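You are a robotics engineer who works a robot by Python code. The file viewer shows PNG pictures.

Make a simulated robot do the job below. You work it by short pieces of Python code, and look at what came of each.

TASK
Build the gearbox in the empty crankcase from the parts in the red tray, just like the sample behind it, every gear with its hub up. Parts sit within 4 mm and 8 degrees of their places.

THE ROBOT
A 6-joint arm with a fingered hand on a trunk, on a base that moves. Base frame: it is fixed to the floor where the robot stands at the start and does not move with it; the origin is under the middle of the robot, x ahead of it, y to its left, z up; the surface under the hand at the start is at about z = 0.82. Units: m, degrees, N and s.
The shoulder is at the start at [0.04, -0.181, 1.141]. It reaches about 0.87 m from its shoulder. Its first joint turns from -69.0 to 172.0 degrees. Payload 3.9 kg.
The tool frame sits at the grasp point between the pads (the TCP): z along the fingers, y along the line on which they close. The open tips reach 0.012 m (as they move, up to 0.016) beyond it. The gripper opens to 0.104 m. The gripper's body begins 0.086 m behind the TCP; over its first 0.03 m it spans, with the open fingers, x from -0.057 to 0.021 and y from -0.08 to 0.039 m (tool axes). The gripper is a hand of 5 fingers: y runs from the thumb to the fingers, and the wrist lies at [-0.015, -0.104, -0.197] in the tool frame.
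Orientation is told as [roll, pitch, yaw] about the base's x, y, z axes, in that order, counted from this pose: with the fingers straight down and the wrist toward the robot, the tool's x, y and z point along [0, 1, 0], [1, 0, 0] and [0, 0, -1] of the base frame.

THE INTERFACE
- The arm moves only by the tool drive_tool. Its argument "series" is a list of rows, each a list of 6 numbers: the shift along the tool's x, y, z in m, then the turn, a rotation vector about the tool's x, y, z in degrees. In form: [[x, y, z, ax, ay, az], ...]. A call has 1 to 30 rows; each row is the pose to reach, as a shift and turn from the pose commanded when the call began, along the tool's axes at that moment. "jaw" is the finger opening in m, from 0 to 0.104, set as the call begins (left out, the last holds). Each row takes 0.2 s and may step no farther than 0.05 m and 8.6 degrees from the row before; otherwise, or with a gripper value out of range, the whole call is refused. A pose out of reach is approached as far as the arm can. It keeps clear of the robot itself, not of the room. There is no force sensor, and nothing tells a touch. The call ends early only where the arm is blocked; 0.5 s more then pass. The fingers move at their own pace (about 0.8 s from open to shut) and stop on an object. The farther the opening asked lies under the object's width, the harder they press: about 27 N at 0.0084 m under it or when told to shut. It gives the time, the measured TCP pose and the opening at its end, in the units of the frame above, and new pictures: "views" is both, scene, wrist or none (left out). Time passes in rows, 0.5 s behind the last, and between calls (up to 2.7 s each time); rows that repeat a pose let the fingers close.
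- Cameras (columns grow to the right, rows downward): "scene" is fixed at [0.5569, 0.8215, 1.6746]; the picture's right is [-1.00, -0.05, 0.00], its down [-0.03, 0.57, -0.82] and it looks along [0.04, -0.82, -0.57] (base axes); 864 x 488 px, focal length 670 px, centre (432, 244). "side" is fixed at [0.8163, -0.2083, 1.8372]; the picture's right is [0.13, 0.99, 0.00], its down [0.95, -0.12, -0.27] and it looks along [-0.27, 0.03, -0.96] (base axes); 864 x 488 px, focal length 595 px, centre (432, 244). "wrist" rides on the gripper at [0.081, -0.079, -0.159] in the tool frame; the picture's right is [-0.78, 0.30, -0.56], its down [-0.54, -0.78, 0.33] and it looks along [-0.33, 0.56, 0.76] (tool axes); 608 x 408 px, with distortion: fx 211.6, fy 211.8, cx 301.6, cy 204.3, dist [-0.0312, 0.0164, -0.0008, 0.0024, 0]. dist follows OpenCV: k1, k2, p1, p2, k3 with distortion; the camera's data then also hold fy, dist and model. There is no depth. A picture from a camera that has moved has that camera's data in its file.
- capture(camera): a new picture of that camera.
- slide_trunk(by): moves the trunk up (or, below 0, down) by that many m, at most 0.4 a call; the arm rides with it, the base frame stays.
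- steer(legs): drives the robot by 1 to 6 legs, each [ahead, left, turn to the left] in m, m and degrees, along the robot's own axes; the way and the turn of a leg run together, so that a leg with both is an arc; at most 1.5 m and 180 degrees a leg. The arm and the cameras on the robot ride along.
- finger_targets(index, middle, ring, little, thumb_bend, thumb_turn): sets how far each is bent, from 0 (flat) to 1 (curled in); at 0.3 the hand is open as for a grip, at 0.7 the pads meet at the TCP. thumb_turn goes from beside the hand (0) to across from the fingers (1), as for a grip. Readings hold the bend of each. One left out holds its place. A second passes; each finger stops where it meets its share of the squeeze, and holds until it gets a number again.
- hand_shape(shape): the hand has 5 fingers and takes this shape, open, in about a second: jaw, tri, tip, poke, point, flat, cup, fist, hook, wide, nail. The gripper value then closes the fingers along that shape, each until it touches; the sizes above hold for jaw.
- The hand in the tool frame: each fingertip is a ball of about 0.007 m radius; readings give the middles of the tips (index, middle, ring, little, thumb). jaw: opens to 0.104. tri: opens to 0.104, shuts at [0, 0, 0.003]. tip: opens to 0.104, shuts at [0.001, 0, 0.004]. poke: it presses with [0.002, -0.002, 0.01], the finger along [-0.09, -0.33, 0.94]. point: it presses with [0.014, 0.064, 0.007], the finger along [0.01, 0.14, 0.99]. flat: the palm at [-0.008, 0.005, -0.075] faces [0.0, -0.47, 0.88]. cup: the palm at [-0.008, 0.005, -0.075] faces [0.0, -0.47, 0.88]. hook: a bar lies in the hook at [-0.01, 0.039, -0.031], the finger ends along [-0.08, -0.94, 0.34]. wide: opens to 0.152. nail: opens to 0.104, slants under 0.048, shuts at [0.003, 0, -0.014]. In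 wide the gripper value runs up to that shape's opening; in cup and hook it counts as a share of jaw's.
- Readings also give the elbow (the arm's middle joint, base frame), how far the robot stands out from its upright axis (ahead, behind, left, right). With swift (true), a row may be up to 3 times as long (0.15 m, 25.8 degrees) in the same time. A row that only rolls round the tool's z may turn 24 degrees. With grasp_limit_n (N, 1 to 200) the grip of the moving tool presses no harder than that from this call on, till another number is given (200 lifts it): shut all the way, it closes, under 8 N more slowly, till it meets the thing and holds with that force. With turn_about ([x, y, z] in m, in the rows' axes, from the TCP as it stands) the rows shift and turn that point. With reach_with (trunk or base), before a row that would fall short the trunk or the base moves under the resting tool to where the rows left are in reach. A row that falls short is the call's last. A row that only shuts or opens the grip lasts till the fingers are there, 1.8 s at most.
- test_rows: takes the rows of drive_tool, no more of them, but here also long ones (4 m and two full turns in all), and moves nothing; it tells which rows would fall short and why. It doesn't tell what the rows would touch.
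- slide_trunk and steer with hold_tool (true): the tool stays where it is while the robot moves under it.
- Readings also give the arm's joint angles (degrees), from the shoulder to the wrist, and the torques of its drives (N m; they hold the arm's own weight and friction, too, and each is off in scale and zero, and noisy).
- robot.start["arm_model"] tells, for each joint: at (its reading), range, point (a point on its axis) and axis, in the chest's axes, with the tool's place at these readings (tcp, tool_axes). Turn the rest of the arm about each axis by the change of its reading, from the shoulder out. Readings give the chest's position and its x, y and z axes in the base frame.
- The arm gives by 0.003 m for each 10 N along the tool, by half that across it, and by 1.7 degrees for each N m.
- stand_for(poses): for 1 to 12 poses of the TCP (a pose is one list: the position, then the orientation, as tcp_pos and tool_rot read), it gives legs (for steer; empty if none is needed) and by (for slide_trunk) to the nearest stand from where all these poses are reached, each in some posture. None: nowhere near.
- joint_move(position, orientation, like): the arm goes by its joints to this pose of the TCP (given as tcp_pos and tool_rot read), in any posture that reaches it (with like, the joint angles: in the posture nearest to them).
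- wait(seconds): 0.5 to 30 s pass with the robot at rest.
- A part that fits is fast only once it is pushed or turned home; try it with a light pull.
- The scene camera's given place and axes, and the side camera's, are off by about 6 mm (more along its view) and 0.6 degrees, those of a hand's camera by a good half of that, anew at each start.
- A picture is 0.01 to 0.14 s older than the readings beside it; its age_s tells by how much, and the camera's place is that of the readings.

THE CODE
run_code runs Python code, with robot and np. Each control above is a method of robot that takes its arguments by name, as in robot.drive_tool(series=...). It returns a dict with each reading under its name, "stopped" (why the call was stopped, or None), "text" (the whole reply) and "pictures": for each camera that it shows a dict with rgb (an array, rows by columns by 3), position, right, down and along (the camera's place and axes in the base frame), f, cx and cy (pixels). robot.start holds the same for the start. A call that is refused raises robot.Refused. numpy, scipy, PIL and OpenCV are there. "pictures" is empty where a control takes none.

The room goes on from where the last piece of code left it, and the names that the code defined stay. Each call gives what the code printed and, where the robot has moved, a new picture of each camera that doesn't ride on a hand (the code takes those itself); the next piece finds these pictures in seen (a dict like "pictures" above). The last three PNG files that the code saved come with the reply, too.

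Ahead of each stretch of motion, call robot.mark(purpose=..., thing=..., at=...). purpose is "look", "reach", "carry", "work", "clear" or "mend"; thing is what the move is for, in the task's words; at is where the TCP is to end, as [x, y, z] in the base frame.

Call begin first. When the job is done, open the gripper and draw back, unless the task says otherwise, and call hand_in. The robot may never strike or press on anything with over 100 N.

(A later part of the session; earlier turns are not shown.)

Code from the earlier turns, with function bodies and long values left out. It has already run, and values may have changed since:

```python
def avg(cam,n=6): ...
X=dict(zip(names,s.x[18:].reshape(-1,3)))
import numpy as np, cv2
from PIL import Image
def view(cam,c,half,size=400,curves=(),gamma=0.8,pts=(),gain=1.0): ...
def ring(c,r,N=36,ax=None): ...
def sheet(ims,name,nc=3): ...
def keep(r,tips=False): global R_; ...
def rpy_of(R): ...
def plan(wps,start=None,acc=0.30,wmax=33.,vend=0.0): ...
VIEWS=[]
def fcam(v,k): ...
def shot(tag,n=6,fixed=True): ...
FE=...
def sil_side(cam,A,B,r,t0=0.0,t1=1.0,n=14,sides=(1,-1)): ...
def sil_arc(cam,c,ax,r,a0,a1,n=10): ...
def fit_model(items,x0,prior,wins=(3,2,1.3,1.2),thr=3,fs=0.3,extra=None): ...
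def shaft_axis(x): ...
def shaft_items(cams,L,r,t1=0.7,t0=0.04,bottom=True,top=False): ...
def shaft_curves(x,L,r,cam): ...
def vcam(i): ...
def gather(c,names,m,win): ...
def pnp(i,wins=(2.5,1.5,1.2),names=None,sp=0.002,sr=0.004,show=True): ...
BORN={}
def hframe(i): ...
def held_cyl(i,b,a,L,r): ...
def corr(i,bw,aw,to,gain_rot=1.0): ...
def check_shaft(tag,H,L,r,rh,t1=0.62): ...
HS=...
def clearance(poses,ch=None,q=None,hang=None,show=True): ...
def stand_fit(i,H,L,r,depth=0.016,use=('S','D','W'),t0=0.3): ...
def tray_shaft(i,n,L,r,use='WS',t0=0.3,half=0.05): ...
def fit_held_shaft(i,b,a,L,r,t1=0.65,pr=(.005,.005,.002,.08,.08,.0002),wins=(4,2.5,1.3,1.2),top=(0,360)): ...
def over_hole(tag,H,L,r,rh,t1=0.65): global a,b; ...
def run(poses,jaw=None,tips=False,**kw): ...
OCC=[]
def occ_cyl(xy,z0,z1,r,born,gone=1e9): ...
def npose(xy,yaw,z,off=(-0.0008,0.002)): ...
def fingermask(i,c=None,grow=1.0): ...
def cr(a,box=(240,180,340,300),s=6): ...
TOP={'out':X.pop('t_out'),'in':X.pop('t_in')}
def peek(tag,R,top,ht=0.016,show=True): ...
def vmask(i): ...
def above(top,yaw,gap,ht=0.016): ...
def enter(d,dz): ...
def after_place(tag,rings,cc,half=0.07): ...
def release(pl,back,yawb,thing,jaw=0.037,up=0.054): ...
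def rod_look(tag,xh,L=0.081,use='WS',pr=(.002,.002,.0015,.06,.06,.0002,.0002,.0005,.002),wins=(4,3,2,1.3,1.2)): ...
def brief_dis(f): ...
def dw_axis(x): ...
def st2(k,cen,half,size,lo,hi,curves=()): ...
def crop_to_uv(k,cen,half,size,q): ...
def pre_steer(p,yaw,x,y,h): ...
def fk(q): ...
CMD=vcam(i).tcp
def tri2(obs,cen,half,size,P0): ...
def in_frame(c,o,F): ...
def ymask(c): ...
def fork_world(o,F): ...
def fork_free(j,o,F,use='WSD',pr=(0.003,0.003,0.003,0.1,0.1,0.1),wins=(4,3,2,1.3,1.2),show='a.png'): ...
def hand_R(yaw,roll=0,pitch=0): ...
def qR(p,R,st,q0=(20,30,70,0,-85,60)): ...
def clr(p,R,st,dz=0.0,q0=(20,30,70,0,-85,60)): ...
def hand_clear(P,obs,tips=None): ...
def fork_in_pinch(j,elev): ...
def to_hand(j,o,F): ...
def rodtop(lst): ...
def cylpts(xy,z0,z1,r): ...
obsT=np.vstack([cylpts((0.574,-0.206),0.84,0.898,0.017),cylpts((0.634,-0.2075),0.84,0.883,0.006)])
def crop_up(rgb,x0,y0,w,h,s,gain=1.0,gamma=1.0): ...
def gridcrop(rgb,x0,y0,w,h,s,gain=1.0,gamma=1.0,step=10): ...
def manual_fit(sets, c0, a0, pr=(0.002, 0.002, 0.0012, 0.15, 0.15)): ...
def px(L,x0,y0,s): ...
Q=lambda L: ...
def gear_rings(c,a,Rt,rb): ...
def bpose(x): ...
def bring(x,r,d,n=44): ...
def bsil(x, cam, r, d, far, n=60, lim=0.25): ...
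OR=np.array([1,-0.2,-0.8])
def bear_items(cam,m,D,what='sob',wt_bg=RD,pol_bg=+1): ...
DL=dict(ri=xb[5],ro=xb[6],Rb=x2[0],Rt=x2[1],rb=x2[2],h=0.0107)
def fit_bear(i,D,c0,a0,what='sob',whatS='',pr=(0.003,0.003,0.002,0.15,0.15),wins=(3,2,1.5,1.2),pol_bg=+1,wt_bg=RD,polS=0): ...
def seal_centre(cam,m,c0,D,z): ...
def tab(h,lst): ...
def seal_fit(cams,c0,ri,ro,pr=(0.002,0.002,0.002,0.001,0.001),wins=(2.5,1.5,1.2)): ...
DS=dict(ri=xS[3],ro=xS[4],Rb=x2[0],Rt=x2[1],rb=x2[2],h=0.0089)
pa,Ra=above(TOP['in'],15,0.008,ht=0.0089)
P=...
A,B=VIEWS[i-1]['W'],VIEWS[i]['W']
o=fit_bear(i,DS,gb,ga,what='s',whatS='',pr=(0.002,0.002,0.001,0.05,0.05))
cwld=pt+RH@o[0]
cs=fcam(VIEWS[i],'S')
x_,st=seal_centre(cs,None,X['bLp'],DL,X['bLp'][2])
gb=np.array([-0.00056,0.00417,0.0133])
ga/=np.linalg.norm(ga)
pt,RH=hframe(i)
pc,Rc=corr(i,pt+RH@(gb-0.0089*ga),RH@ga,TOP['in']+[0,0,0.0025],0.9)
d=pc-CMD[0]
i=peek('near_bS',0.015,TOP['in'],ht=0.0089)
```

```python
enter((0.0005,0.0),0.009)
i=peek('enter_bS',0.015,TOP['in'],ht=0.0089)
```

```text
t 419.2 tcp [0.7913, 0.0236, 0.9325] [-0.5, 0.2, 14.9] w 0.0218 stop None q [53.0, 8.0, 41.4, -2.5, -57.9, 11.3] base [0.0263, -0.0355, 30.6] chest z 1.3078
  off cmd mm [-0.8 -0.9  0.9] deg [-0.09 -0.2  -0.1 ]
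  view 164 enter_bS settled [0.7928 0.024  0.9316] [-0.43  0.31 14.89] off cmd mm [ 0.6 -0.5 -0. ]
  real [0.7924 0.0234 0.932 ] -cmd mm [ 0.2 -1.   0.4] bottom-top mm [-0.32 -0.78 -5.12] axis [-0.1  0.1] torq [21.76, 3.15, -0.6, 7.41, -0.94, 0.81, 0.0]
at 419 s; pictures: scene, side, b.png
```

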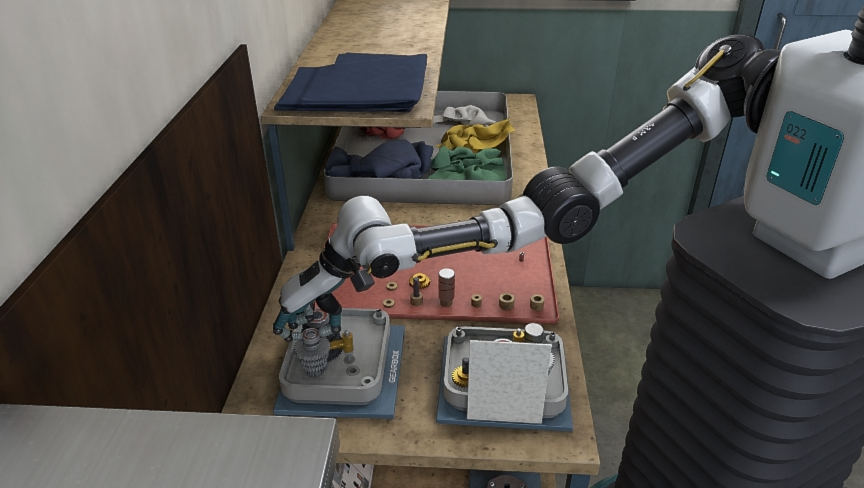

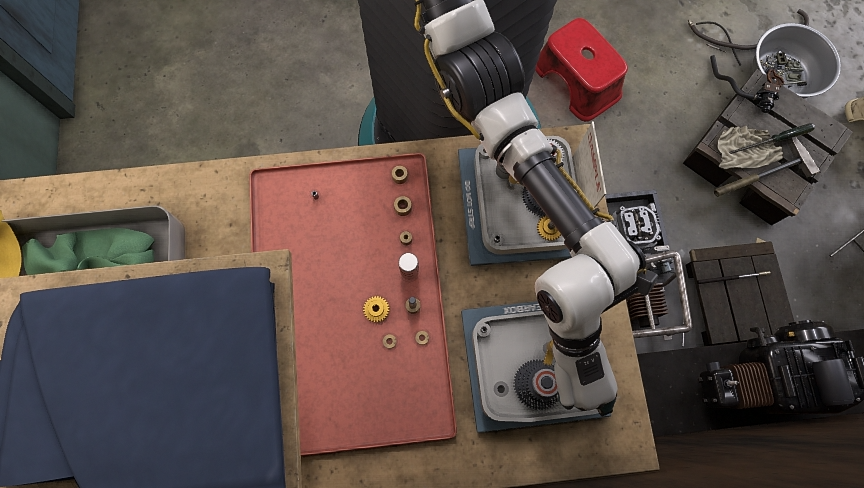

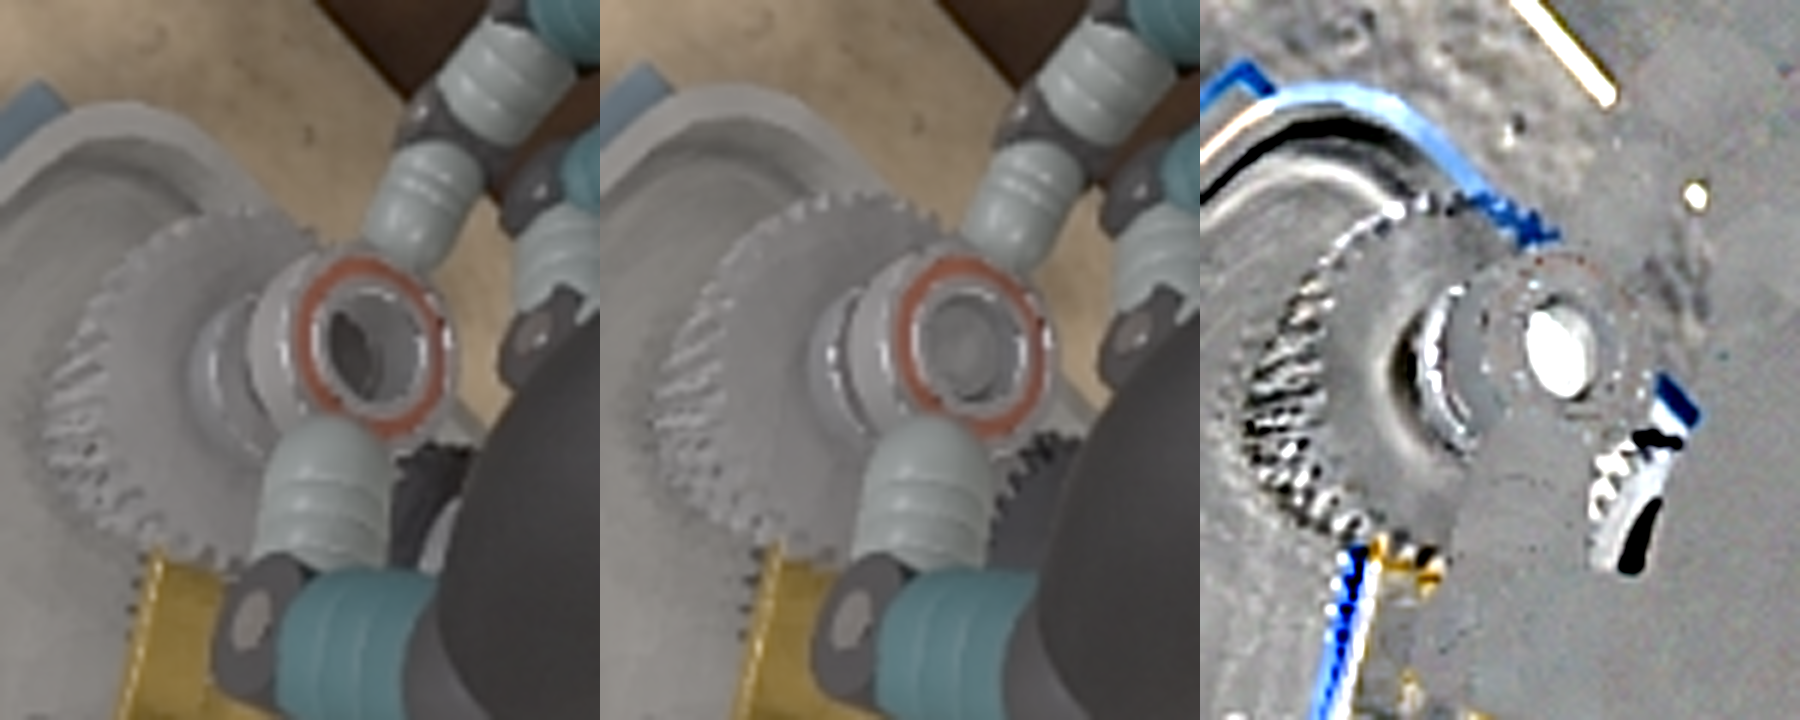

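```python
p,R=CMD
pl=np.array([p[0],p[1]+0.0004,0.9248])
back=np.array([0.765,-0.02,0.98])
release(pl,back,4,'small bearing',jaw=0.038,up=0.045)
occ_cyl(TOP['in'][:2],0.9293,0.9385,0.0155,len(VIEWS))
c0=np.array([*TOP['in'][:2],0.9382])
i=after_place('placed_bS',[ring(c0,0.015,40),ring(c0-[0,0,0.0089],0.015,40),ring(TOP['in'],0.0075,20)],c0,half=0.05)
for f in (tray_shaft,fit_held_shaft,over_hole,check_shaft,rod_look,stand_fit): brief_dis(f)
```

```text
] tips [[0.0011, 0.0255, -0.0136], [-0.0091, -0.0038, -0.0461], [-0.0254, -0.0071, -0.0565], [-0.0372, -0.0076, -0.0627], [0.0014, -0.0272, -0.0148]]
  off cmd mm [-0.6 -3.3  1. ] deg [ 0.23 -0.39  0.  ]
  view 165 placed_bS settled [ 0.764  -0.0216  0.981 ] [ 0.08 -0.15  3.9 ] off cmd mm [-1.  -1.6  1. ]
  pnp 165 mm [ 0.6  -0.49 -0.96] deg [-0.03 -0.06  0.04] sd [0.42 0.23 0.5 ] {'h_drum': (32, 0.11), 'h_dB': (32, 0.06), 'ringA': (32, 0.05), 'ringB': (32, 0.05)}
## tray_shaft (i, n, L, r, use='WS', t0=0.3, half=0.05)
VIEWS i [] =>v, use; get_iter k swap blist:0 swap get_iter for_iter =>k, k; 'W' compare_opbool(==) pop_jump_if_false vcam + NULL i C1 vmask + NULL i C1 0.25 btuple:3 jump_forward fcam + NULL VIEWS 0 [] k C2 None 0.35 btuple:3 list_append jump_backward end_for ; =>cams; =>k; X n [] =>T; fit_model + NULL shaft_items + NULL cams, L r 0.95 t0 False True C7 T 0 [] T 1 [] 0.8216 0 0 0 blist:6 blist:0 (0.002, 0.002, 0.002, 0.001, 0.001, 0.0005) list_extend (2.5, 1.5, 1.2) 2.5 ('wins', 'thr') C5 unpack_sequence =>x, sd; =>st, E; shaft_axis + NULL x C1 unpack_sequence =>b; =>a; print + NULL 'top' b, L a * + 'was' T 'r' round + NULL r, x 5 [] + 4 C2 st C7 ; sheet + NULL cams get_iter c m sg swap blist:0 swap get_iter for_iter unpack_sequence =>c; =>m; =>sg; view + NULL c T 0 0 L 0.3 * blist:3 - half 400 shaft_curves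 + NULL x, L r c C4 1 1.3 ('gamma', 'gain') C7 list_append jump_backward end_for ; swap =>sg; =>m; =>c; 'a.png' len + NULL cams C1 C3 ; b, L a * + return_value swap ; swap =>k; reraise swap ; swap =>sg; =>m; =>c; reraise
## fit_held_shaft (i, b, a, L, r, t1=0.65, pr=(0.005, 0.005, 0.002, 0.08, 0.08, 0.0002), wins=(4, 2.5, 1.3, 1.2), top=(0, 360))
make_cell make_cell make_cell inhand + NULL vcam + NULL i C1 i C2 inhand + NULL fcam + NULL VIEWS i [] 'S' C2 i C2 =>cs, cw; shaft_items + NULL cw None 0.25 btuple:3 cs None 0.45 btuple:3 blist:2 L r t1 C4 =>it; top to_bool pop_jump_if_false it, cw None L r top btuple:3 <code object <lambda> at 0x7f75747758f0, file "cod make_function set_function_attribute 0 None 0.45 btuple:6 blist:1 += =>it; fit_model + NULL it blist:0 b list_extend a 0 [] a 2 [] / list_append a 1 [] a 2 [] / list_append 0 list_append pr, wins 2.5 ('wins', 'thr') C5 unpack_sequence =>x, sd; =>st, E; shaft_axis + NULL x C1 unpack_sequence =>b2; =>a2; print + NULL 'in hand: foot' np .round b2 1000 * 2 C2 'moved' np .round b2 b - 1000 * 2 C2 'tilt' np .round np .degrees x 3 5 binary_slice C1 2 C2 'r' round + NULL r x 5 [] + 4 C2 st C9 ; sheet + NULL cw, cs btuple:2 get_iter c swap blist:0 swap get_iter for_iter =>c; view + NULL c b2 0.5 L * a2 * + 0.055 450 shaft_curves + NULL x L r c C4 1 1.3 ('gamma', 'gain') C7 list_append jump_backward end_for ; swap =>c; 'a.png' 2 C3 ; b2 a2 btuple:2 return_value swap ; swap =>c; reraise
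## over_hole (tag, H, L, r, rh, t1=0.65)
shot + NULL tag 8 C2 =>v; len + NULL VIEWS C1 1 - =>i; held_cyl + NULL i b a L, r 0.002 + C5 v 'held' =>; pnp + NULL i C1 ; vcam + NULL i C1 fcam + NULL v 'S' C2 =>cs, cw; hframe + NULL i C1 unpack_sequence =>pt, RH; RH b @ pt + =>bw, RH; a @ =>aw; fit_shaft_w + NULL cw, cs bw, aw L, r t1 (0.002, 0.002, 0.0005, 0.03, 0.03, 0.0002) ('pr',) C8 unpack_sequence =>x, sd; =>st; =>E; print + NULL 'pred' np .round bw, H - 1000 * 2 C2 np .round np .degrees aw None 2 binary_slice C1 2 C2 'fit' np .round x None 3 binary_slice H - 1000 * 2 C2 np .round np .degrees x 3 5 binary_slice C1 2 C2 st C7 ; sheet + NULL cw, cs btuple:2 get_iter c swap blist:0 swap get_iter for_iter =>c; view + NULL c H blist:0 (0, 0, 0.012) list_extend + 0.028 450 shaft_curves + NULL x, L r c C4 ring + NULL H, rh C2 ring + NULL H, rh 0.006 + C2 blist:2 + 1.0 1.5 ('gamma', 'gain') C7 list_append jump_backward end_for ; swap =>c; 'a.png' 2 C3 ; shaft_axis + NULL x C1 unpack_sequence =>bw, aw; RH .T bw, pt - @ RH .T aw @ swap =>b; =>a; i, bw aw btuple:3 return_value swap ; swap =>c; reraise
## check_shaft (tag, H, L, r, rh, t1=0.62)
shot + NULL tag 8 C2 =>v; len + NULL VIEWS C1 1 - =>i; held_cyl + NULL i b a L, r 0.002 + C5 v 'held' =>; pnp + NULL i C1 ; vcam + NULL i C1 fcam + NULL v 'S' C2 =>cs, cw; hframe + NULL i C1 unpack_sequence =>pt, RH; RH b @ pt + =>bw, RH; a @ =>aw; np .r_ bw, aw 0 [] aw 2 [] / aw 1 [] aw 2 [] / 0 btuple:4 [] =>x; print + NULL 'pred' bw, H - 1000 * aw C3 ; sheet + NULL view + NULL cw, H blist:0 (0, 0, 0.035) list_extend + 0.045 600 shaft_curves + NULL x, L r, cw C4 ring + NULL H, rh C2 ring + NULL H, rh 0.006 + C2 blist:2 + 1.0 1.4 ('gamma', 'gain') C7 view + NULL cs, H blist:0 (0, 0, 0.035) list_extend + 0.05 600 shaft_curves + NULL x, L r, cs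 C4 ring + NULL H, rh C2 ring + NULL H, rh 0.006 + C2 blist:2 + 1.0 1.4 ('gamma', 'gain') C7 blist:2 'a.png' 2 C3 ; i, cw cs, bw aw btuple:5 return_value
## rod_look (tag, xh, L=0.081, use='WS', pr=(0.002, 0.002, 0.0015, 0.06, 0.06, 0.0002, 0.0002, 0.0005, 0.002), wins=(4, 3, 2, 1.3, 1.2))
shot + NULL tag 10 C2 =>v; len + NULL VIEWS C1 1 - =>i; avg + NULL 'scene' 10 C2 v 'S' =>; hframe + NULL i C1 unpack_sequence =>pt, RH; rod_model + NULL xh C1 unpack_sequence =>t, a; np .vstack ring + NULL pt, RH t @ + 0.007 10 C3 ring + NULL pt, RH t 0.04 a * - @ + 0.011 10 C3 ring + NULL pt, RH t, L a * - @ + 0.007 10 C3 blist:3 C1 blist:1 v 'held' =>; pnp + NULL i False ('show',) C2 ; hframe + NULL i C1 unpack_sequence =>pt, RH; blist:0 =>it; blist:0 =>cams; use get_iter for_iter =>k; k 'W' compare_opbool(==) pop_jump_if_false vcam + NULL i C1 jump_forward fcam + NULL v, k C2 =>c; fingermask + NULL i, c 0.95 C3 =>m; inhand + NULL c, i C2 =>c, cams; .append c C1 ; it rod_items + NULL c m k 'W' compare_opbool(==) pop_jump_if_false 0.25 jump_forward 0.35 L 0.048 L 0.003 - btuple:2 True k 'W' compare_op== ('L', 'low', 'bottom', 'top') C7 += =>it; len + NULL it C1 cams -1 [] =>n; jump_backward end_for ; fit_model + NULL it, xh pr, wins 2.5 ('wins', 'thr') C5 unpack_sequence =>x; =>sd; =>st; =>E; rod_model + NULL x C1 unpack_sequence =>t, a; pt, RH t, L x 8 [] + a * - @ + =>b; print + NULL '  real' np .round pt 4 C2 '-cmd' np .round pt CMD 0 [] - 1000 * 1 C2 'in hand' np .round t 1000 * 1 C2 'tilt' np .round np .degrees x 3 5 binary_slice C1 2 C2 'shape' np .round x 5 None binary_slice 1000 * 2 C2 'sd' np .round sd None 3 binary_slice 1000 * 2 C2 np .round np .degrees sd 3 5 binary_slice C1 2 C2 C13 ; print + NULL '  bottom-hole mm' np .round b X 'h_rod' [] - 1000 * 2 C2 'axis' np .round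 np .degrees RH, a @ C1 None 2 binary_slice 2 C2 'torq' R_ 'joint torques' [] C6 ; blist:0 =>ims; 0 =>n0; cams get_iter for_iter =>c; ims .append view + NULL c, t 0.045 a * - 0.052 800 rod_curves + NULL x c, L C3 ring + NULL X 'h_rod' [] 0.004 16 C3 pt - RH @ blist:1 + 1.2 np .vstack E n0 c .n binary_slice C1 ('gain', 'pts') C7 C1 ; c .n =>n0; jump_backward end_for ; sheet + NULL ims 'a.png' len + NULL ims C1 C3 ; i x btuple:2 return_value
## stand_fit (i, H, L, r, depth=0.016, use=('S', 'D', 'W'), t0=0.3)
VIEWS i [] =>v; blist:0 =>cams; use get_iter for_iter =>k, cams; .append k 'W' compare_opbool(==) pop_jump_if_false vcam + NULL i C1 vmask + NULL i C1 0.25 btuple:3 jump_forward fcam + NULL v, k C2 None 0.35 btuple:3 C1 ; jump_backward end_for ; shaft_items + NULL cams, L r 0.95 t0 False True C7 =>it; fit_model + NULL it, H 0 [] H 1 [] H 2 [] depth - 0 0 0 blist:6 blist:0 (0.0004, 0.0004, 0.002, 0.05, 0.05, 0.0003) list_extend (3, 2, 1.3, 1.2) 2.5 ('wins', 'thr') C5 unpack_sequence =>x, sd; =>st, E; shaft_axis + NULL x C1 unpack_sequence =>b; =>a; print + NULL 'top' b, L a * + 'off mm' np .round b, L a * + H - 1000 * 2 C2 'tilt' np .round np .degrees x 3 5 binary_slice C1 2 C2 'r' round + NULL r, x 5 [] + 4 C2 st C9 ; sheet + NULL cams get_iter c m sg swap blist:0 swap get_iter for_iter unpack_sequence =>c; =>m; =>sg; view + NULL c H 0 0 L 2 / depth 2 / - blist:3 + 0.05 400 shaft_curves + NULL x, L r c C4 1 1.3 ('gamma', 'gain') C7 list_append jump_backward end_for ; swap =>sg; =>m; =>c; 'a.png' len + NULL cams C1 C3 ; x return_value swap ; swap =>sg; =>m; =>c; reraise
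at 423 s; pictures: scene, side, a.png
```

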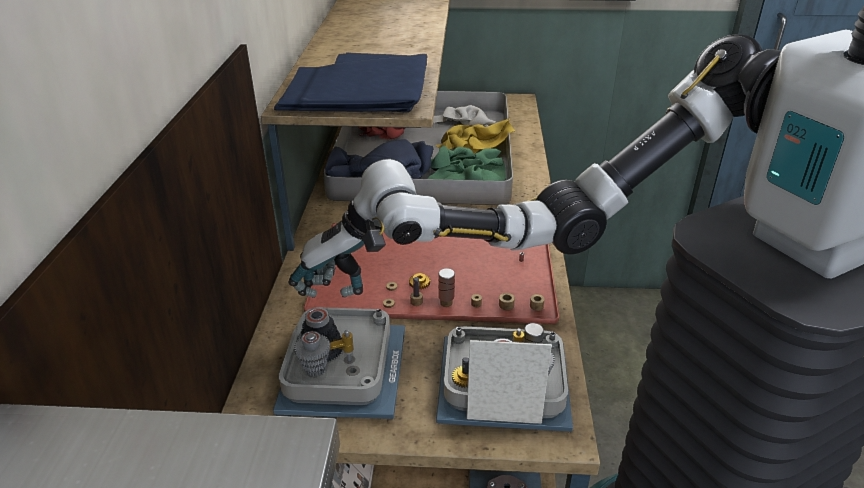

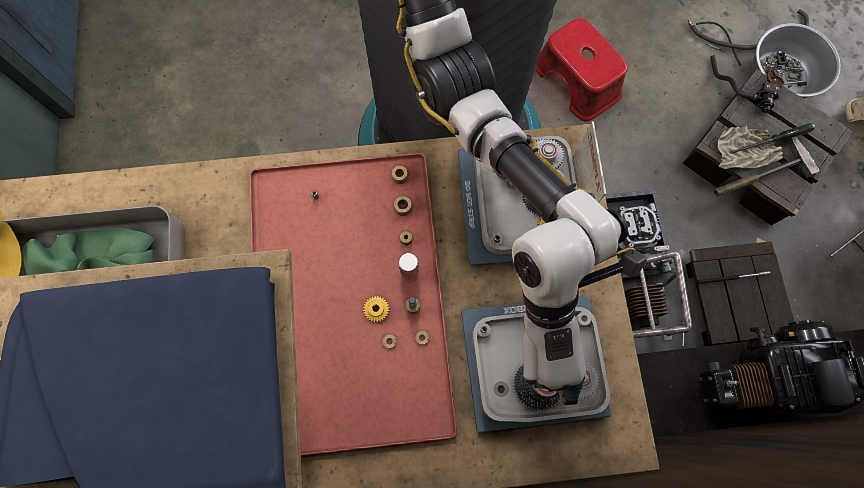

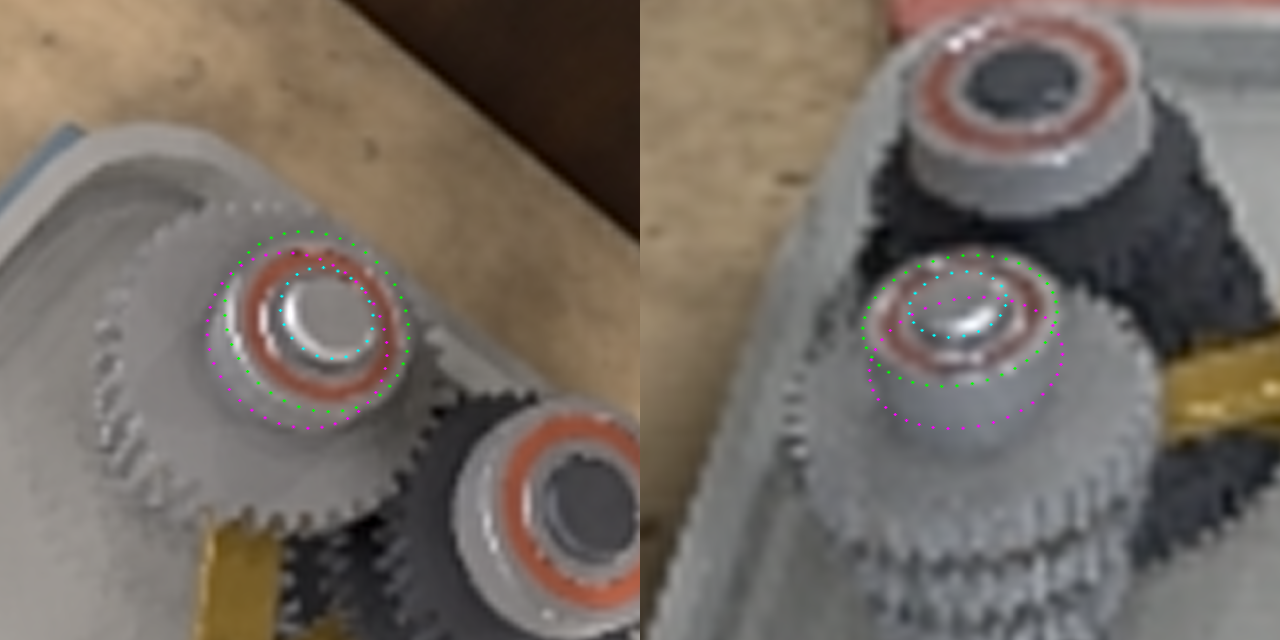

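```python
brief_dis(vmask)
VIEWS[i]['S']=avg('scene',8)
xSp=seal_fit([(vcam(i),fingermask(i),0),(fcam(VIEWS[i],'S'),None,1)],[0.7911,0.0282,0.9382],0.010,0.0124,pr=(0.002,0.002,0.0005,0.0003,0.0003))
```

```text
## vmask (i)
VIEWS i [] =>v; wcam + NULL v C1 =>c; blist:0 =>ex; list + NULL v .get 'held' () C2 C1 OCC get_iter b_ g_ P swap blist:0 swap get_iter for_iter unpack_sequence =>b_, g_; =>P, b_; i swap compare_opbool(<=) pop_jump_if_false g_ compare_opbool(<) pop_jump_if_true jump_backward jump_forward ; jump_backward P list_append jump_backward end_for ; swap =>P; =>g_; =>b_; + get_iter for_iter =>P; P, c .pos - c .R .T @ =>q, q; None None bslice:2 2 btuple:2 [] 0.01 compare_op> np .hypot q None None bslice:2 0 btuple:2 [] q None None bslice:2 1 btuple:2 [] C2 2.3 q None None bslice:2 2 btuple:2 [] * compare_op< & =>ok; ok .sum C0 3 compare_opbool(>=) pop_jump_if_true jump_backward ex .append P, ok [] C1 ; jump_backward end_for ; handmask + NULL v, ex C2 return_value swap ; swap =>P; =>g_; =>b_; reraise
[0.7908 0.0273 0.9382 0.0097 0.0127 0.0086 0.0135] [0.07 0.06 0.12 0.05 0.05 0.1  0.1 ] [(44, 0.14), (44, 0.11), (44, 0.21), (44, 0.25)]
at 423 s; pictures: none, as the robot has not moved
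```

```python
X['bSp']=xSp[:3].copy(); FE['bSp']=[(xSp[4],-1,None,list(OR)),(xSp[3],+1,None,list(OR))]; BORN['bSp']=165
_gather0=gather; _vmask0=vmask; _M2={}
def vmask(i):
    global OCC
    m=_vmask0(i); keep_=OCC; OCC=[]
    try: _M2['m']=_vmask0(i)
    finally: OCC=keep_
    return m
def gather(c,names,m,win):
    top=[n for n in names if n in ('bLp','bSp')]
    return _gather0(c,[n for n in names if n not in top],m,win)+(_gather0(c,top,_M2['m'],win) if top else [])
d_old=np.array(VIEWS[165]['d']); pnp(165); print(np.round(d_old*1000,2)); pnp(158)
def best_views(P,dmax=0.3):
    out=[]
    for j,v in enumerate(VIEWS):
        if 'W' not in v or 'd' not in v: continue
        c=vcam(j); d=np.linalg.norm(c.pos-P); uv=c.proj(P[None])[0]
        if d<dmax and 30<uv[0]<578 and 30<uv[1]<378 and (P-c.pos)@c.R[2]>0.05:
            m=fingermask(j)
            if m[int(uv[1])-14:int(uv[1])+15,int(uv[0])-14:int(uv[0])+15].max()==0: out.append((j,round(float(d),3),np.round(uv).astype(int).tolist(),int(np.degrees(np.arcsin((c.pos-P)[2]/d)))))
    return out
print(best_views(X['kick_top']-[0,0,0.02],0.24)); print(best_views(X['drum_top']-[0,0,0.02],0.24))
```

```text
pnp 165 mm [ 0.66 -0.51 -0.91] deg [-0.01 -0.03  0.05] sd [0.18 0.07 0.17] {'h_drum': (32, 0.1), 'h_dB': (32, 0.06), 'ringA': (32, 0.05), 'ringB': (32, 0.04), 'bLp': (32, 0.15), 'bSp': (32, 0.13)}
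[ 0.6  -0.49 -0.96 -0.48 -0.97  0.71]
  pnp 158 mm [-1.41  0.11  0.59] deg [-0.   -0.   -0.14] sd [0.18 0.09 0.17] {'h_kick': (32, 0.1), 'h_drum': (23, 0.07), 'gold': (32, 0.14), 'ringA': (32, 0.07), 'ringB': (32, 0.11), 'bLp': (32, 0.09)}
[(59, 0.144, [101, 364], 77), (61, 0.145, [95, 377], 76), (96, 0.233, [136, 245], 78), (105, 0.142, [181, 344], 78), (106, 0.121, [180, 355], 76), (107, 0.142, [173, 346], 78), (124, 0.117, [134, 249], 76), (125, 0.095, [153, 248], 73), (144, 0.148, [127, 207], 70), (145, 0.129, [115, 189], 66), (146, 0.149, [120, 203], 69)]
[(52, 0.208, [206, 57], 36), (54, 0.205, [203, 56], 36), (67, 0.214, [283, 188], 51), (68, 0.212, [279, 186], 51), (69, 0.212, [280, 186], 51), (70, 0.224, [274, 192], 54), (96, 0.215, [120, 325], 83), (112, 0.239, [206, 335], 75), (144, 0.126, [186, 303], 83), (145, 0.104, [184, 302], 83), (146, 0.125, [179, 300], 84)]
at 423 s; pictures: none, as the robot has not moved
```

```python
K=X['kick_top']; Dm=X['drum_top']
cs=fcam(VIEWS[165],'S')
def cylc(T,r,zs): return [ring([T[0],T[1],z],r,20) for z in zs]
ims=[view(cs,np.array([0.605,-0.207,0.86]),0.062,600,cylc(K,0.006,(K[2],0.8427))+cylc(Dm,0.016,(Dm[2],0.8427)),gain=1.2)]
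for j in (67,52): ims.append(view(vcam(j),np.array([0.605,-0.207,0.86]),0.062,600,cylc(K,0.006,(K[2],0.8427))+cylc(Dm,0.016,(Dm[2],0.8427)),gain=1.2))
sheet(ims,'a.png',3)
for n in ('m_kick','m_drum'):
    print(n,best_views(X[n]-[0,0,0.02],0.32))
```

```text
m_kick [(12, 0.288, [175, 306], 84), (13, 0.308, [100, 43], 41), (16, 0.284, [145, 299], 88), (120, 0.209, [212, 38], 39)]
m_drum [(2, 0.273, [193, 95], 45), (3, 0.252, [200, 64], 38), (13, 0.222, [37, 151], 57)]
at 423 s; pictures: a.png
```

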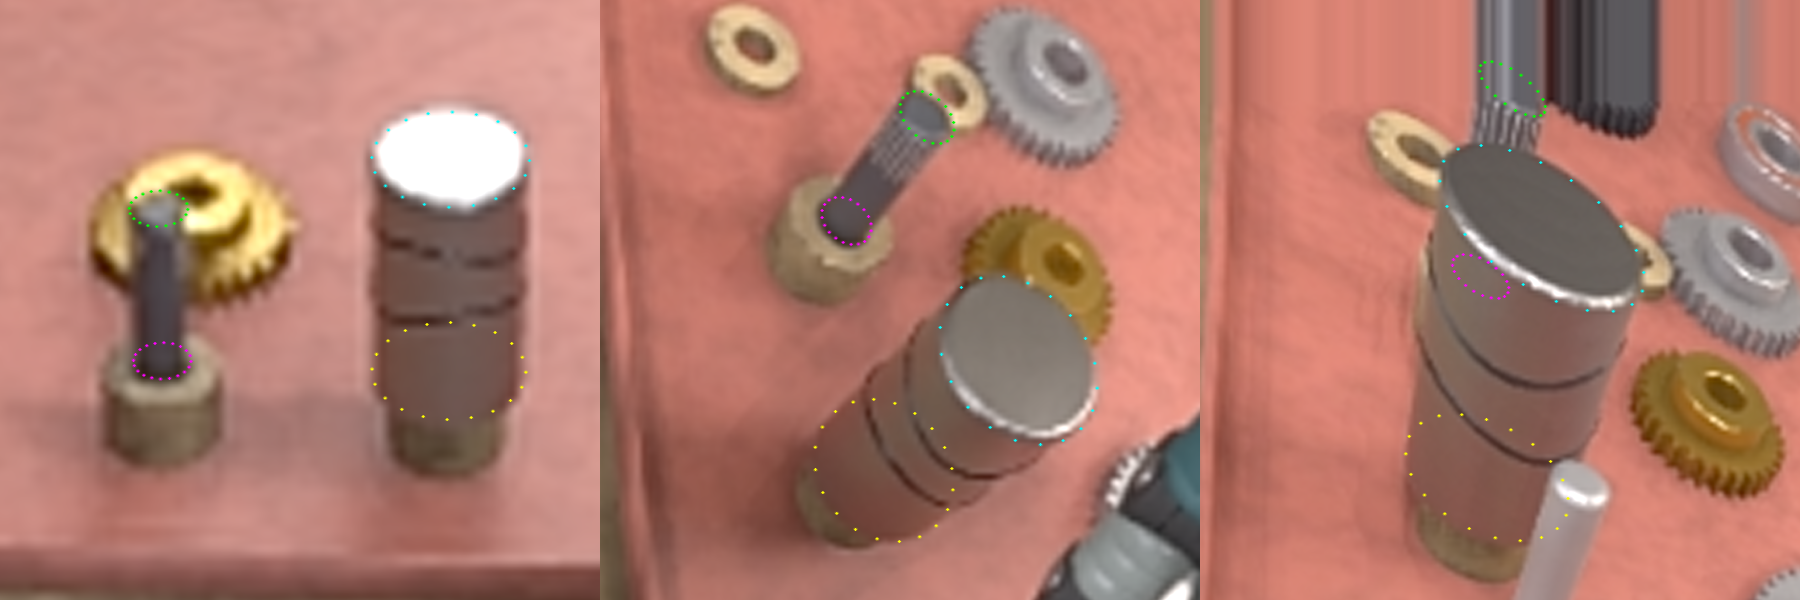

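```python
brief_dis(shaft_items); brief_dis(shaft_axis); brief_dis(sil_side); brief_dis(sil_arc); brief_dis(held_cyl); brief_dis(shaft_curves)
ims=[view(vcam(j),K-[0,0,0.018],0.03,450,cylc(K,0.006,(K[2],0.8427)),gain=1.2) for j in (59,96,105,124,144,146)]
sheet(ims,'a.png',3)
```

```text
## shaft_items (cams, L, r, t1=0.7, t0=0.04, bottom=True, top=False)
make_cell make_cell make_cell make_cell blist:0 =>it; cams get_iter for_iter unpack_sequence =>cam, m; =>sg; it .append cam, m L r t0 t1 btuple:4 <code object <lambda> at 0x7f757474cab0, file "<st make_function set_function_attribute 0 None sg btuple:6 C1 ; bottom to_bool pop_jump_if_false it .append cam, m r btuple:1 <code object <lambda> at 0x7f75747373f0, file "<st make_function set_function_attribute 0 None sg btuple:6 C1 ; top to_bool pop_jump_if_true jump_backward it .append cam, m L r btuple:2 <code object <lambda> at 0x7f7574775370, file "<st make_function set_function_attribute 0 None sg btuple:6 C1 ; jump_backward end_for ; it return_value
## shaft_axis (x)
np .array x None 3 binary_slice C1 unit + NULL x 3 [] x 4 [] 1.0 blist:3 C1 btuple:2 return_value
## sil_side (cam, A, B, r, t0=0.0, t1=1.0, n=14, sides=(1, -1))
np .linspace t0, t1 n C3 None None bslice:2 None btuple:2 [] =>t, A; B, A - t * + =>P; unit + NULL B, A - C1 =>ax; unit + NULL np .cross ax, P cam .pos - C2 C1 =>nn; np .vstack sides get_iter s swap blist:0 swap get_iter for_iter =>s, P; s, r * nn * + list_append jump_backward end_for ; swap =>s; C1 np .tile ax, n len + NULL sides C1 * 1 btuple:2 C2 np .vstack sides get_iter s swap blist:0 swap get_iter for_iter =>s, s; nn * list_append jump_backward end_for ; swap =>s; C1 btuple:3 return_value swap ; swap =>s; reraise swap ; swap =>s; reraise
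## sil_arc (cam, c, ax, r, a0, a1, n=10)
unit + NULL ax C1 =>ax, cam; .pos c - =>v; unit + NULL v, ax v, ax @ * - C1 =>e1; np .cross ax, e1 C2 =>e2; np .radians np .linspace a0, a1 n C3 C1 None None bslice:2 None btuple:2 [] =>a; np .cos a C1 e1 * np .sin a C1 e2 * + =>o; c, r o * + np .sin a C1 unary_negative e1 * np .cos a C1 e2 * + o btuple:3 return_value
## held_cyl (i, b, a, L, r)
hframe + NULL i C1 unpack_sequence =>pt, RH; np .vstack ring + NULL b, r 12 a C4 ring + NULL b, L a * + r 12 a C4 blist:2 C1 RH .T @ pt + blist:1 return_value
## shaft_curves (x, L, r, cam)
shaft_axis + NULL x C1 unpack_sequence =>b, a; ring + NULL b, r 20 a C4 ring + NULL b, L a * + r 20 a C4 sil_side + NULL cam, b b, L a * + r 16 ('n',) C5 0 [] blist:3 return_value
at 423 s; pictures: a.png
```

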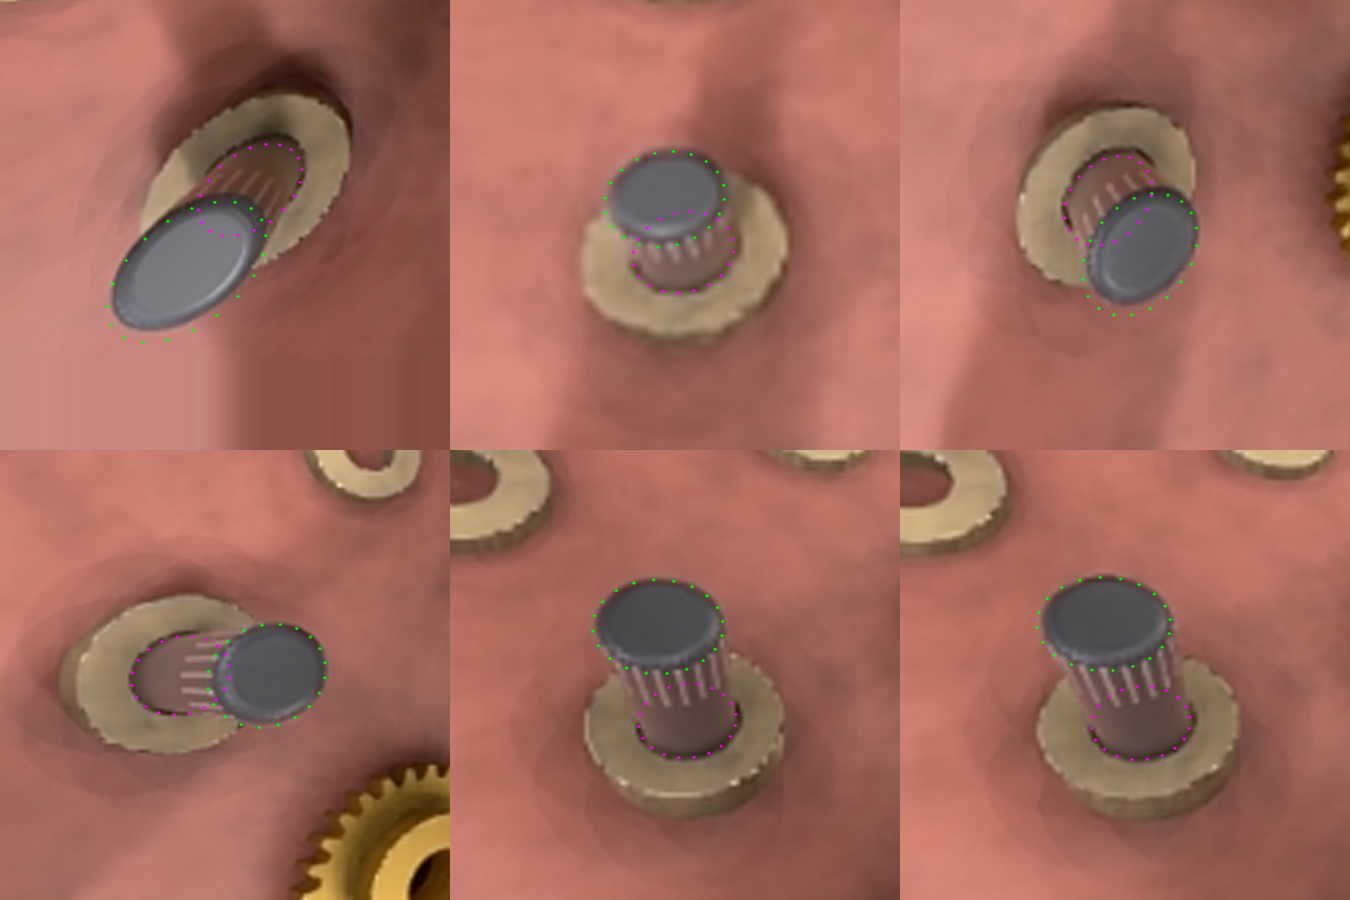

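```python
it=[]
for j in (96,105,107,124,144,146,67,70):
    c=vcam(j); it.append((c,fingermask(j),lambda x,c: sil_arc(c,np.array(x[:3])-[0,0,0.0006],[0,0,1.],x[3],85,275,14),0,None,0.3))
x,sd,st,E=fit_model(it,[K[0],K[1],0.8818,0.006],[0.002,0.002,0.002,0.0003],wins=(2.5,1.5,1.2),thr=2.5); print(x,np.round(sd*1000,2),st)
KT=x[:3].copy()
print([ (j,v['tag'],np.round(hframe(j)[0],4).tolist(),np.round(rpy_of(vcam(j).tcp[1]),1).tolist(),np.round(np.array(v['tips'])[[0,4]]*1000,1).tolist()) for j,v in enumerate(VIEWS) if 66<=j<=77 and 'tag' in v])
print(VIEWS[70].keys())
```

```text
[ 0.6345 -0.2079  0.8821  0.006 ] [0.02 0.02 0.11 0.03] [(14, 0.25), (14, 0.25), (14, 0.21), (13, 0.18), (14, 0.11), (14, 0.17), (14, 0.42), (13, 0.4)]
[(66, 'pre_rod', [0.5122, -0.2069, 0.9263], [0.1, 0.1, -35.8], [[0.5, 18.9, 4.2], [-0.4, -20.6, 2.9]]), (67, 'grip_rod', [0.5166, -0.2018, 0.8908], [0.2, 0.2, -35.8], [[2.4, 5.1, 2.7], [1.2, -3.6, 1.9]]), (68, 're_rod', [0.5152, -0.2056, 0.8902], [0.1, 0.1, -35.9], [[0.5, 16.6, 4.4], [-0.9, -16.6, 3.2]]), (69, 'grip_rod2', [0.5149, -0.2053, 0.8902], [0.1, 0.1, -35.8], [[1.2, 7.3, 4.2], [-1.5, -10.3, 2.8]]), (70, 'lift_rod', [0.5155, -0.2046, 0.9043], [0.1, 0.1, -35.9], [[1.4, 8.5, 3.6], [-0.1, -8.8, 4.2]]), (71, 'rod_over', [0.7383, 0.0028, 0.9391], [-0.2, -0.2, -10.0], [[1.0, 9.0, 4.1], [0.9, -10.1, 2.5]]), (72, 'rod_near', [0.7353, 0.0014, 0.9348], [0.6, -3.4, -10.0], [[1.0, 9.0, 4.1], [0.1, -8.7, 4.1]]), (73, 'rod_enter', [0.7343, 0.0031, 0.9284], [0.6, -3.5, -10.1], [[1.0, 9.0, 4.1], [0.1, -8.7, 4.1]]), (74, 'rod_home', [0.7374, 0.0037, 0.916], [0.6, -3.5, -10.0], [[1.0, 9.0, 4.1], [0.1, -8.7, 4.1]]), (75, 'after_rod', [0.7606, -0.1893, 0.9397], [0.0, 0.1, -24.9], [[1.0, 21.7, 4.5], [0.3, -22.1, 3.4]]), (76, 'stand_fk2', [0.7614, -0.1888, 0.9395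], [0.2, -0.1, -24.9], [[1.0, 21.7, 4.5], [0.3, -22.1, 3.4]]), (77, 'pre_fk2', [0.8186, -0.3706, 0.8592], [-0.1, 0.2, -44.9], [[9.2, 20.2, 3.6], [-0.4, -22.5, 3.3]])]
dict_keys(['tag', 'tips', 'w', 'S', 'D', 'W', 'tcp', 'd'])
at 423 s; pictures: none, as the robot has not moved
```

```python
X['kick_top']=KT.copy()
robot.mark(purpose='reach',thing='kick shaft',at=[0.6345,-0.208,0.8725])
r=keep(robot.hand_shape(shape='tip')); print(r['stopped'],R_['fingertips'])
yaw=-46
pp=npose(KT,yaw,0.897,off=(-0.0004,0.0005))
P=plan([(np.array([0.665,-0.185,0.955]),-36,0.22,0.04),(np.array([pp[0]+0.002,pp[1],0.915]),yaw,0.12,0.012),(pp,yaw,0.07)],acc=0.35)
clearance(P)
obsD=cylpts((0.574,-0.206),0.84,0.898,0.017)
tips_=np.array(R_['fingertips']); tips_[0]=[0.0005,0.021,0.004]; tips_[4]=[0,-0.021,0.003]
print(hand_clear(P+[(np.array([pp[0],pp[1],0.8725]),P[-1][1])],obsD,tips_)); print(HS)
for p,R in P: print(np.round(p,3),end=' ')
```

```text
t 423.7 tcp [0.7643, -0.023, 0.9809] [0.2, -0.3, 4.1] w 0.0925 stop None q [43.7, 10.5, 66.0, -5.5, -74.8, 21.4] base [0.0263, -0.0355, 30.6] chest z 1.3078
None [[0.0004, 0.0532, 0.0039], [-0.0091, -0.0038, -0.0461], [-0.0254, -0.0071, -0.0565], [-0.0372, -0.0076, -0.0627], [0.0006, -0.059, 0.002]]
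rows 11 err 0.0 qmin [ 12.  11.  66. -14. -96.  23.] qmax [ 43.  23.  94.  -6. -75.  72.] qend [ 12.  22.  92. -14. -93.  72.] near {}
[(0.232, 4), (0.213, 4), (0.185, 4), (0.158, 4), (0.131, 4), (0.106, 4), (0.082, 4), (0.056, 4), (0.036, 4), (0.025, 4), (0.024, 4), (0.024, 4)]
[[ 0.     0.02  -0.02   0.022]
 [ 0.    -0.025 -0.025  0.018]
 [-0.03   0.02  -0.04   0.026]
 [ 0.005  0.035 -0.05   0.02 ]
 [-0.015  0.02  -0.085  0.038]
 [ 0.    -0.045 -0.07   0.02 ]
 [-0.015 -0.02  -0.11   0.04 ]
 [-0.015 -0.05  -0.14   0.04 ]
 [ 0.081 -0.079 -0.159  0.025]
 [ 0.04  -0.075 -0.16   0.015]]
[ 0.761 -0.027  0.979] [ 0.749 -0.046  0.976] [ 0.734 -0.072  0.972] [ 0.718 -0.098  0.968] [ 0.702 -0.125  0.964] [ 0.686 -0.151  0.96 ] [ 0.669 -0.176  0.953] [ 0.653 -0.194  0.938] [ 0.641 -0.205  0.921] [ 0.635 -0.208  0.905] [ 0.634 -0.209  0.897]
at 424 s; pictures: scene, side
```

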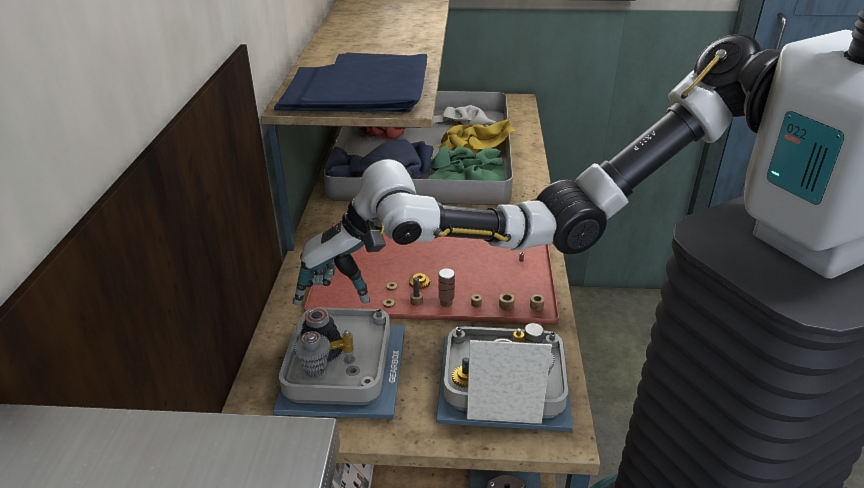

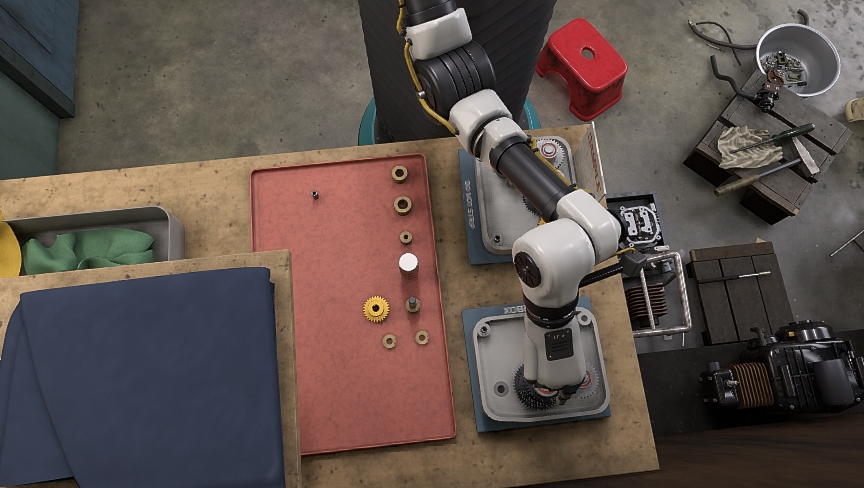

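```python
run(P,jaw=0.028,tips=True,grasp_limit_n=5)
def top_in_hand(i,T,r,show=True):
    c=vcam(i); m=fingermask(i); pt,RH=hframe(i)
    it=[(c,m,lambda x,c: sil_arc(c,np.array([x[0],x[1],T[2]-0.0006]),[0,0,1.],r,80,280,16),0,None,0.3),
        (c,m,lambda x,c: sil_side(c,np.array([x[0],x[1],T[2]-0.034]),np.array([x[0],x[1],T[2]-0.002]),r,0,1,10),0,None,0.4)]
    x,sd,st,E=fit_model(it,T[:2],[0.002,0.002],wins=(2.5,1.5,1.2),thr=2.5); cc=np.r_[x,T[2]]
    print('  real',np.round(pt,4),'-cmd',np.round((pt-CMD[0])*1000,1),'top vs X',np.round((cc-T)*1000,2),st,'in hand',np.round(RH.T@(cc-pt)*1000,2),'tips',np.round(np.array(VIEWS[i]['tips'])[[0,4]]*1000,1).tolist())
    if show: sheet([view(k,cc-[0,0,0.008],0.04,640,cylc(cc,r,(cc[2],0.8427)),gain=1.2,pts=(np.vstack(E) if k is c else ())) for k in (c,fcam(VIEWS[i],'S'))],'a.png',2)
    return cc
v=shot('pre_kick',6); i=len(VIEWS)-1; pnp(i); cc=top_in_hand(i,KT,0.006)
```

```text
t 429.1 tcp [0.6348, -0.2125, 0.8964] [-0.1, 0.1, -45.8] w 0.0283 stop None q [12.2, 22.0, 92.5, -13.9, -93.9, 71.5] base [0.0263, -0.0355, 30.6] chest z 1.3082
bend [0.59, 0.93, 0.95, 0.96, 0.59, 1.0] tips [[-0.0003, 0.0208, 0.0033], [-0.0088, -0.0031, -0.0477], [-0.0252, -0.006, -0.0551], [-0.0364, -0.0081, -0.0622], [0.0007, -0.022, 0.0026]]
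  off cmd mm [ 0.4 -4.  -0.6] deg [0.   0.14 0.2 ]
  view 166 pre_kick settled [ 0.6349 -0.2124  0.8963] [ -0.05   0.12 -45.99] off cmd mm [ 0.5 -3.9 -0.7]
  pnp 166 mm [-0.5   1.06 -0.43] deg [0.03 0.07 0.  ] sd [0.19 0.28 0.25] {'h_kick': (32, 0.14), 'gold': (21, 0.06), 'ringA': (32, 0.12), 'ringB': (32, 0.11)}
  real [ 0.6344 -0.2114  0.8959] -cmd [-0.  -2.8 -1.1] top vs X [ 0.01 -0.21  0.  ] [(15, 0.32), (19, 0.14)] in hand [ -2.22   2.34 -13.78] tips [[-0.3, 20.8, 3.3], [0.7, -22.0, 2.6]]
at 429 s; pictures: scene, side, a.png
```

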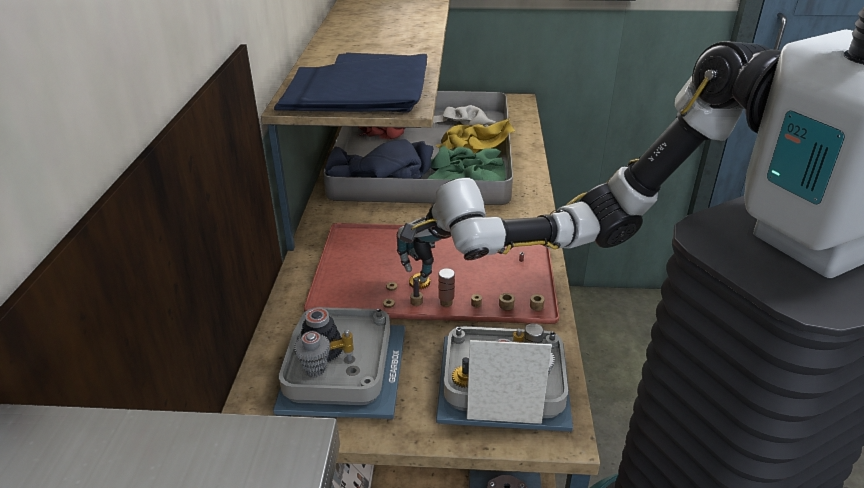

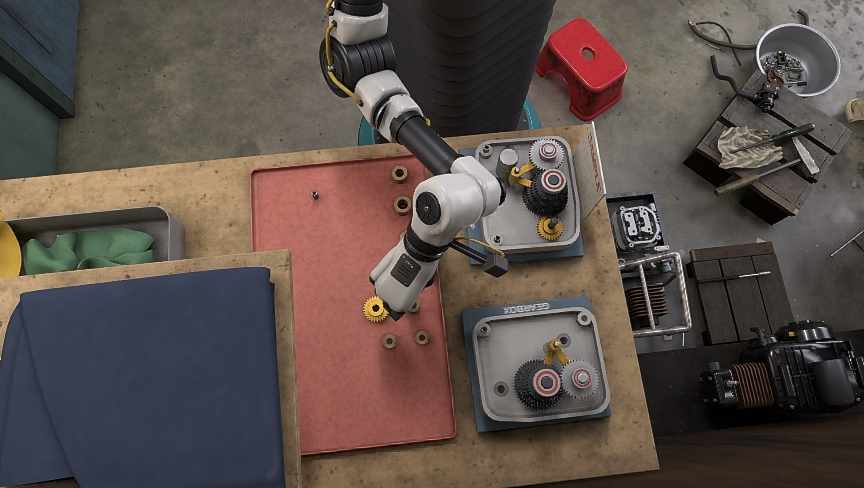

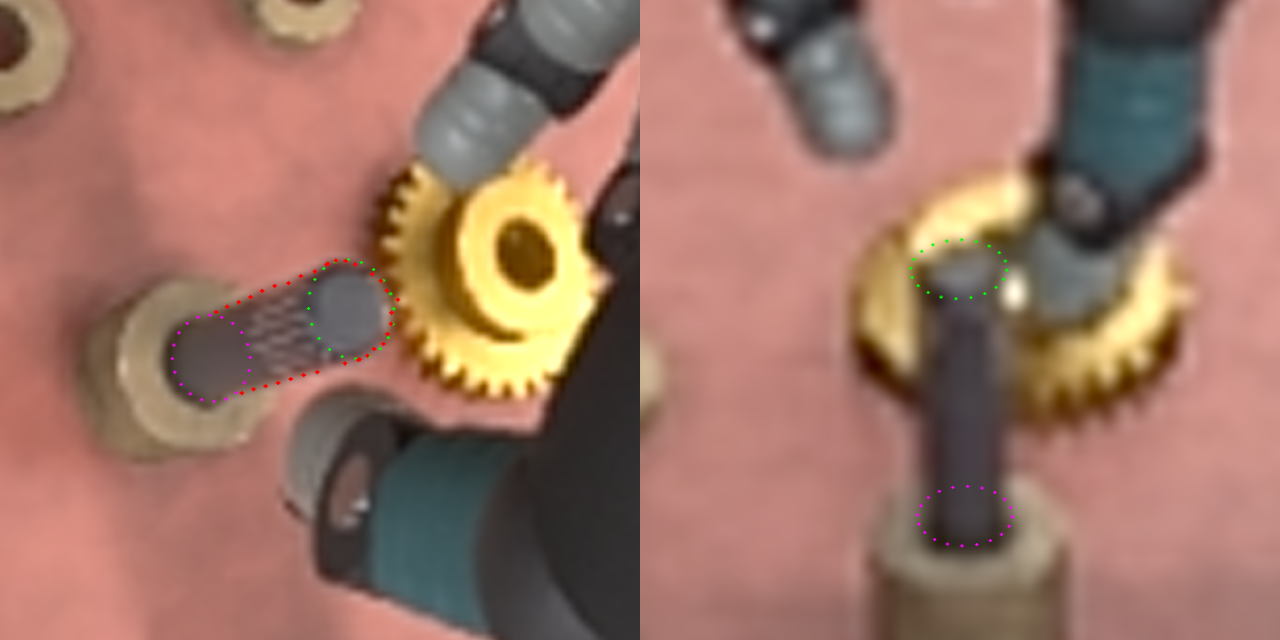

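```python
p,R=CMD
t=np.array([p[0]+0.0001,p[1]+0.0009,0.8728])
run(plan([(np.r_[t[:2],0.888],R,0.05,0.004),(t,R,0.05)],acc=0.2))
v=shot('at_kick',6); i=len(VIEWS)-1; pnp(i); cc=top_in_hand(i,KT,0.006)
```

```text
t 430.2 tcp [0.6353, -0.2094, 0.8725] [-0.1, 0.2, -45.8] w 0.0283 stop None q [11.8, 20.5, 88.9, -15.3, -90.0, 72.6] base [0.0263, -0.0355, 30.6] chest z 1.3082
  off cmd mm [ 0.8 -1.8 -0.3] deg [0.07 0.21 0.2 ]
  view 167 at_kick settled [ 0.6356 -0.2094  0.8724] [ -0.01   0.32 -45.95] off cmd mm [ 1.1 -1.8 -0.4]
  pnp 167 mm [-0.35  0.96  0.06] deg [-0.11  0.16 -0.05] sd [0.15 0.27 0.32] {'h_kick': (32, 0.1), 'ringA': (32, 0.09), 'ringB': (32, 0.12)}
  real [ 0.6352 -0.2085  0.8724] -cmd [ 0.7 -0.8 -0.4] top vs X [ 0.18 -0.04  0.  ] [(15, 0.32), (20, 0.22)] in hand [-0.84 -0.05  9.65] tips [[-0.3, 20.8, 3.3], [0.7, -22.0, 2.6]]
at 430 s; pictures: scene, side, a.png
```

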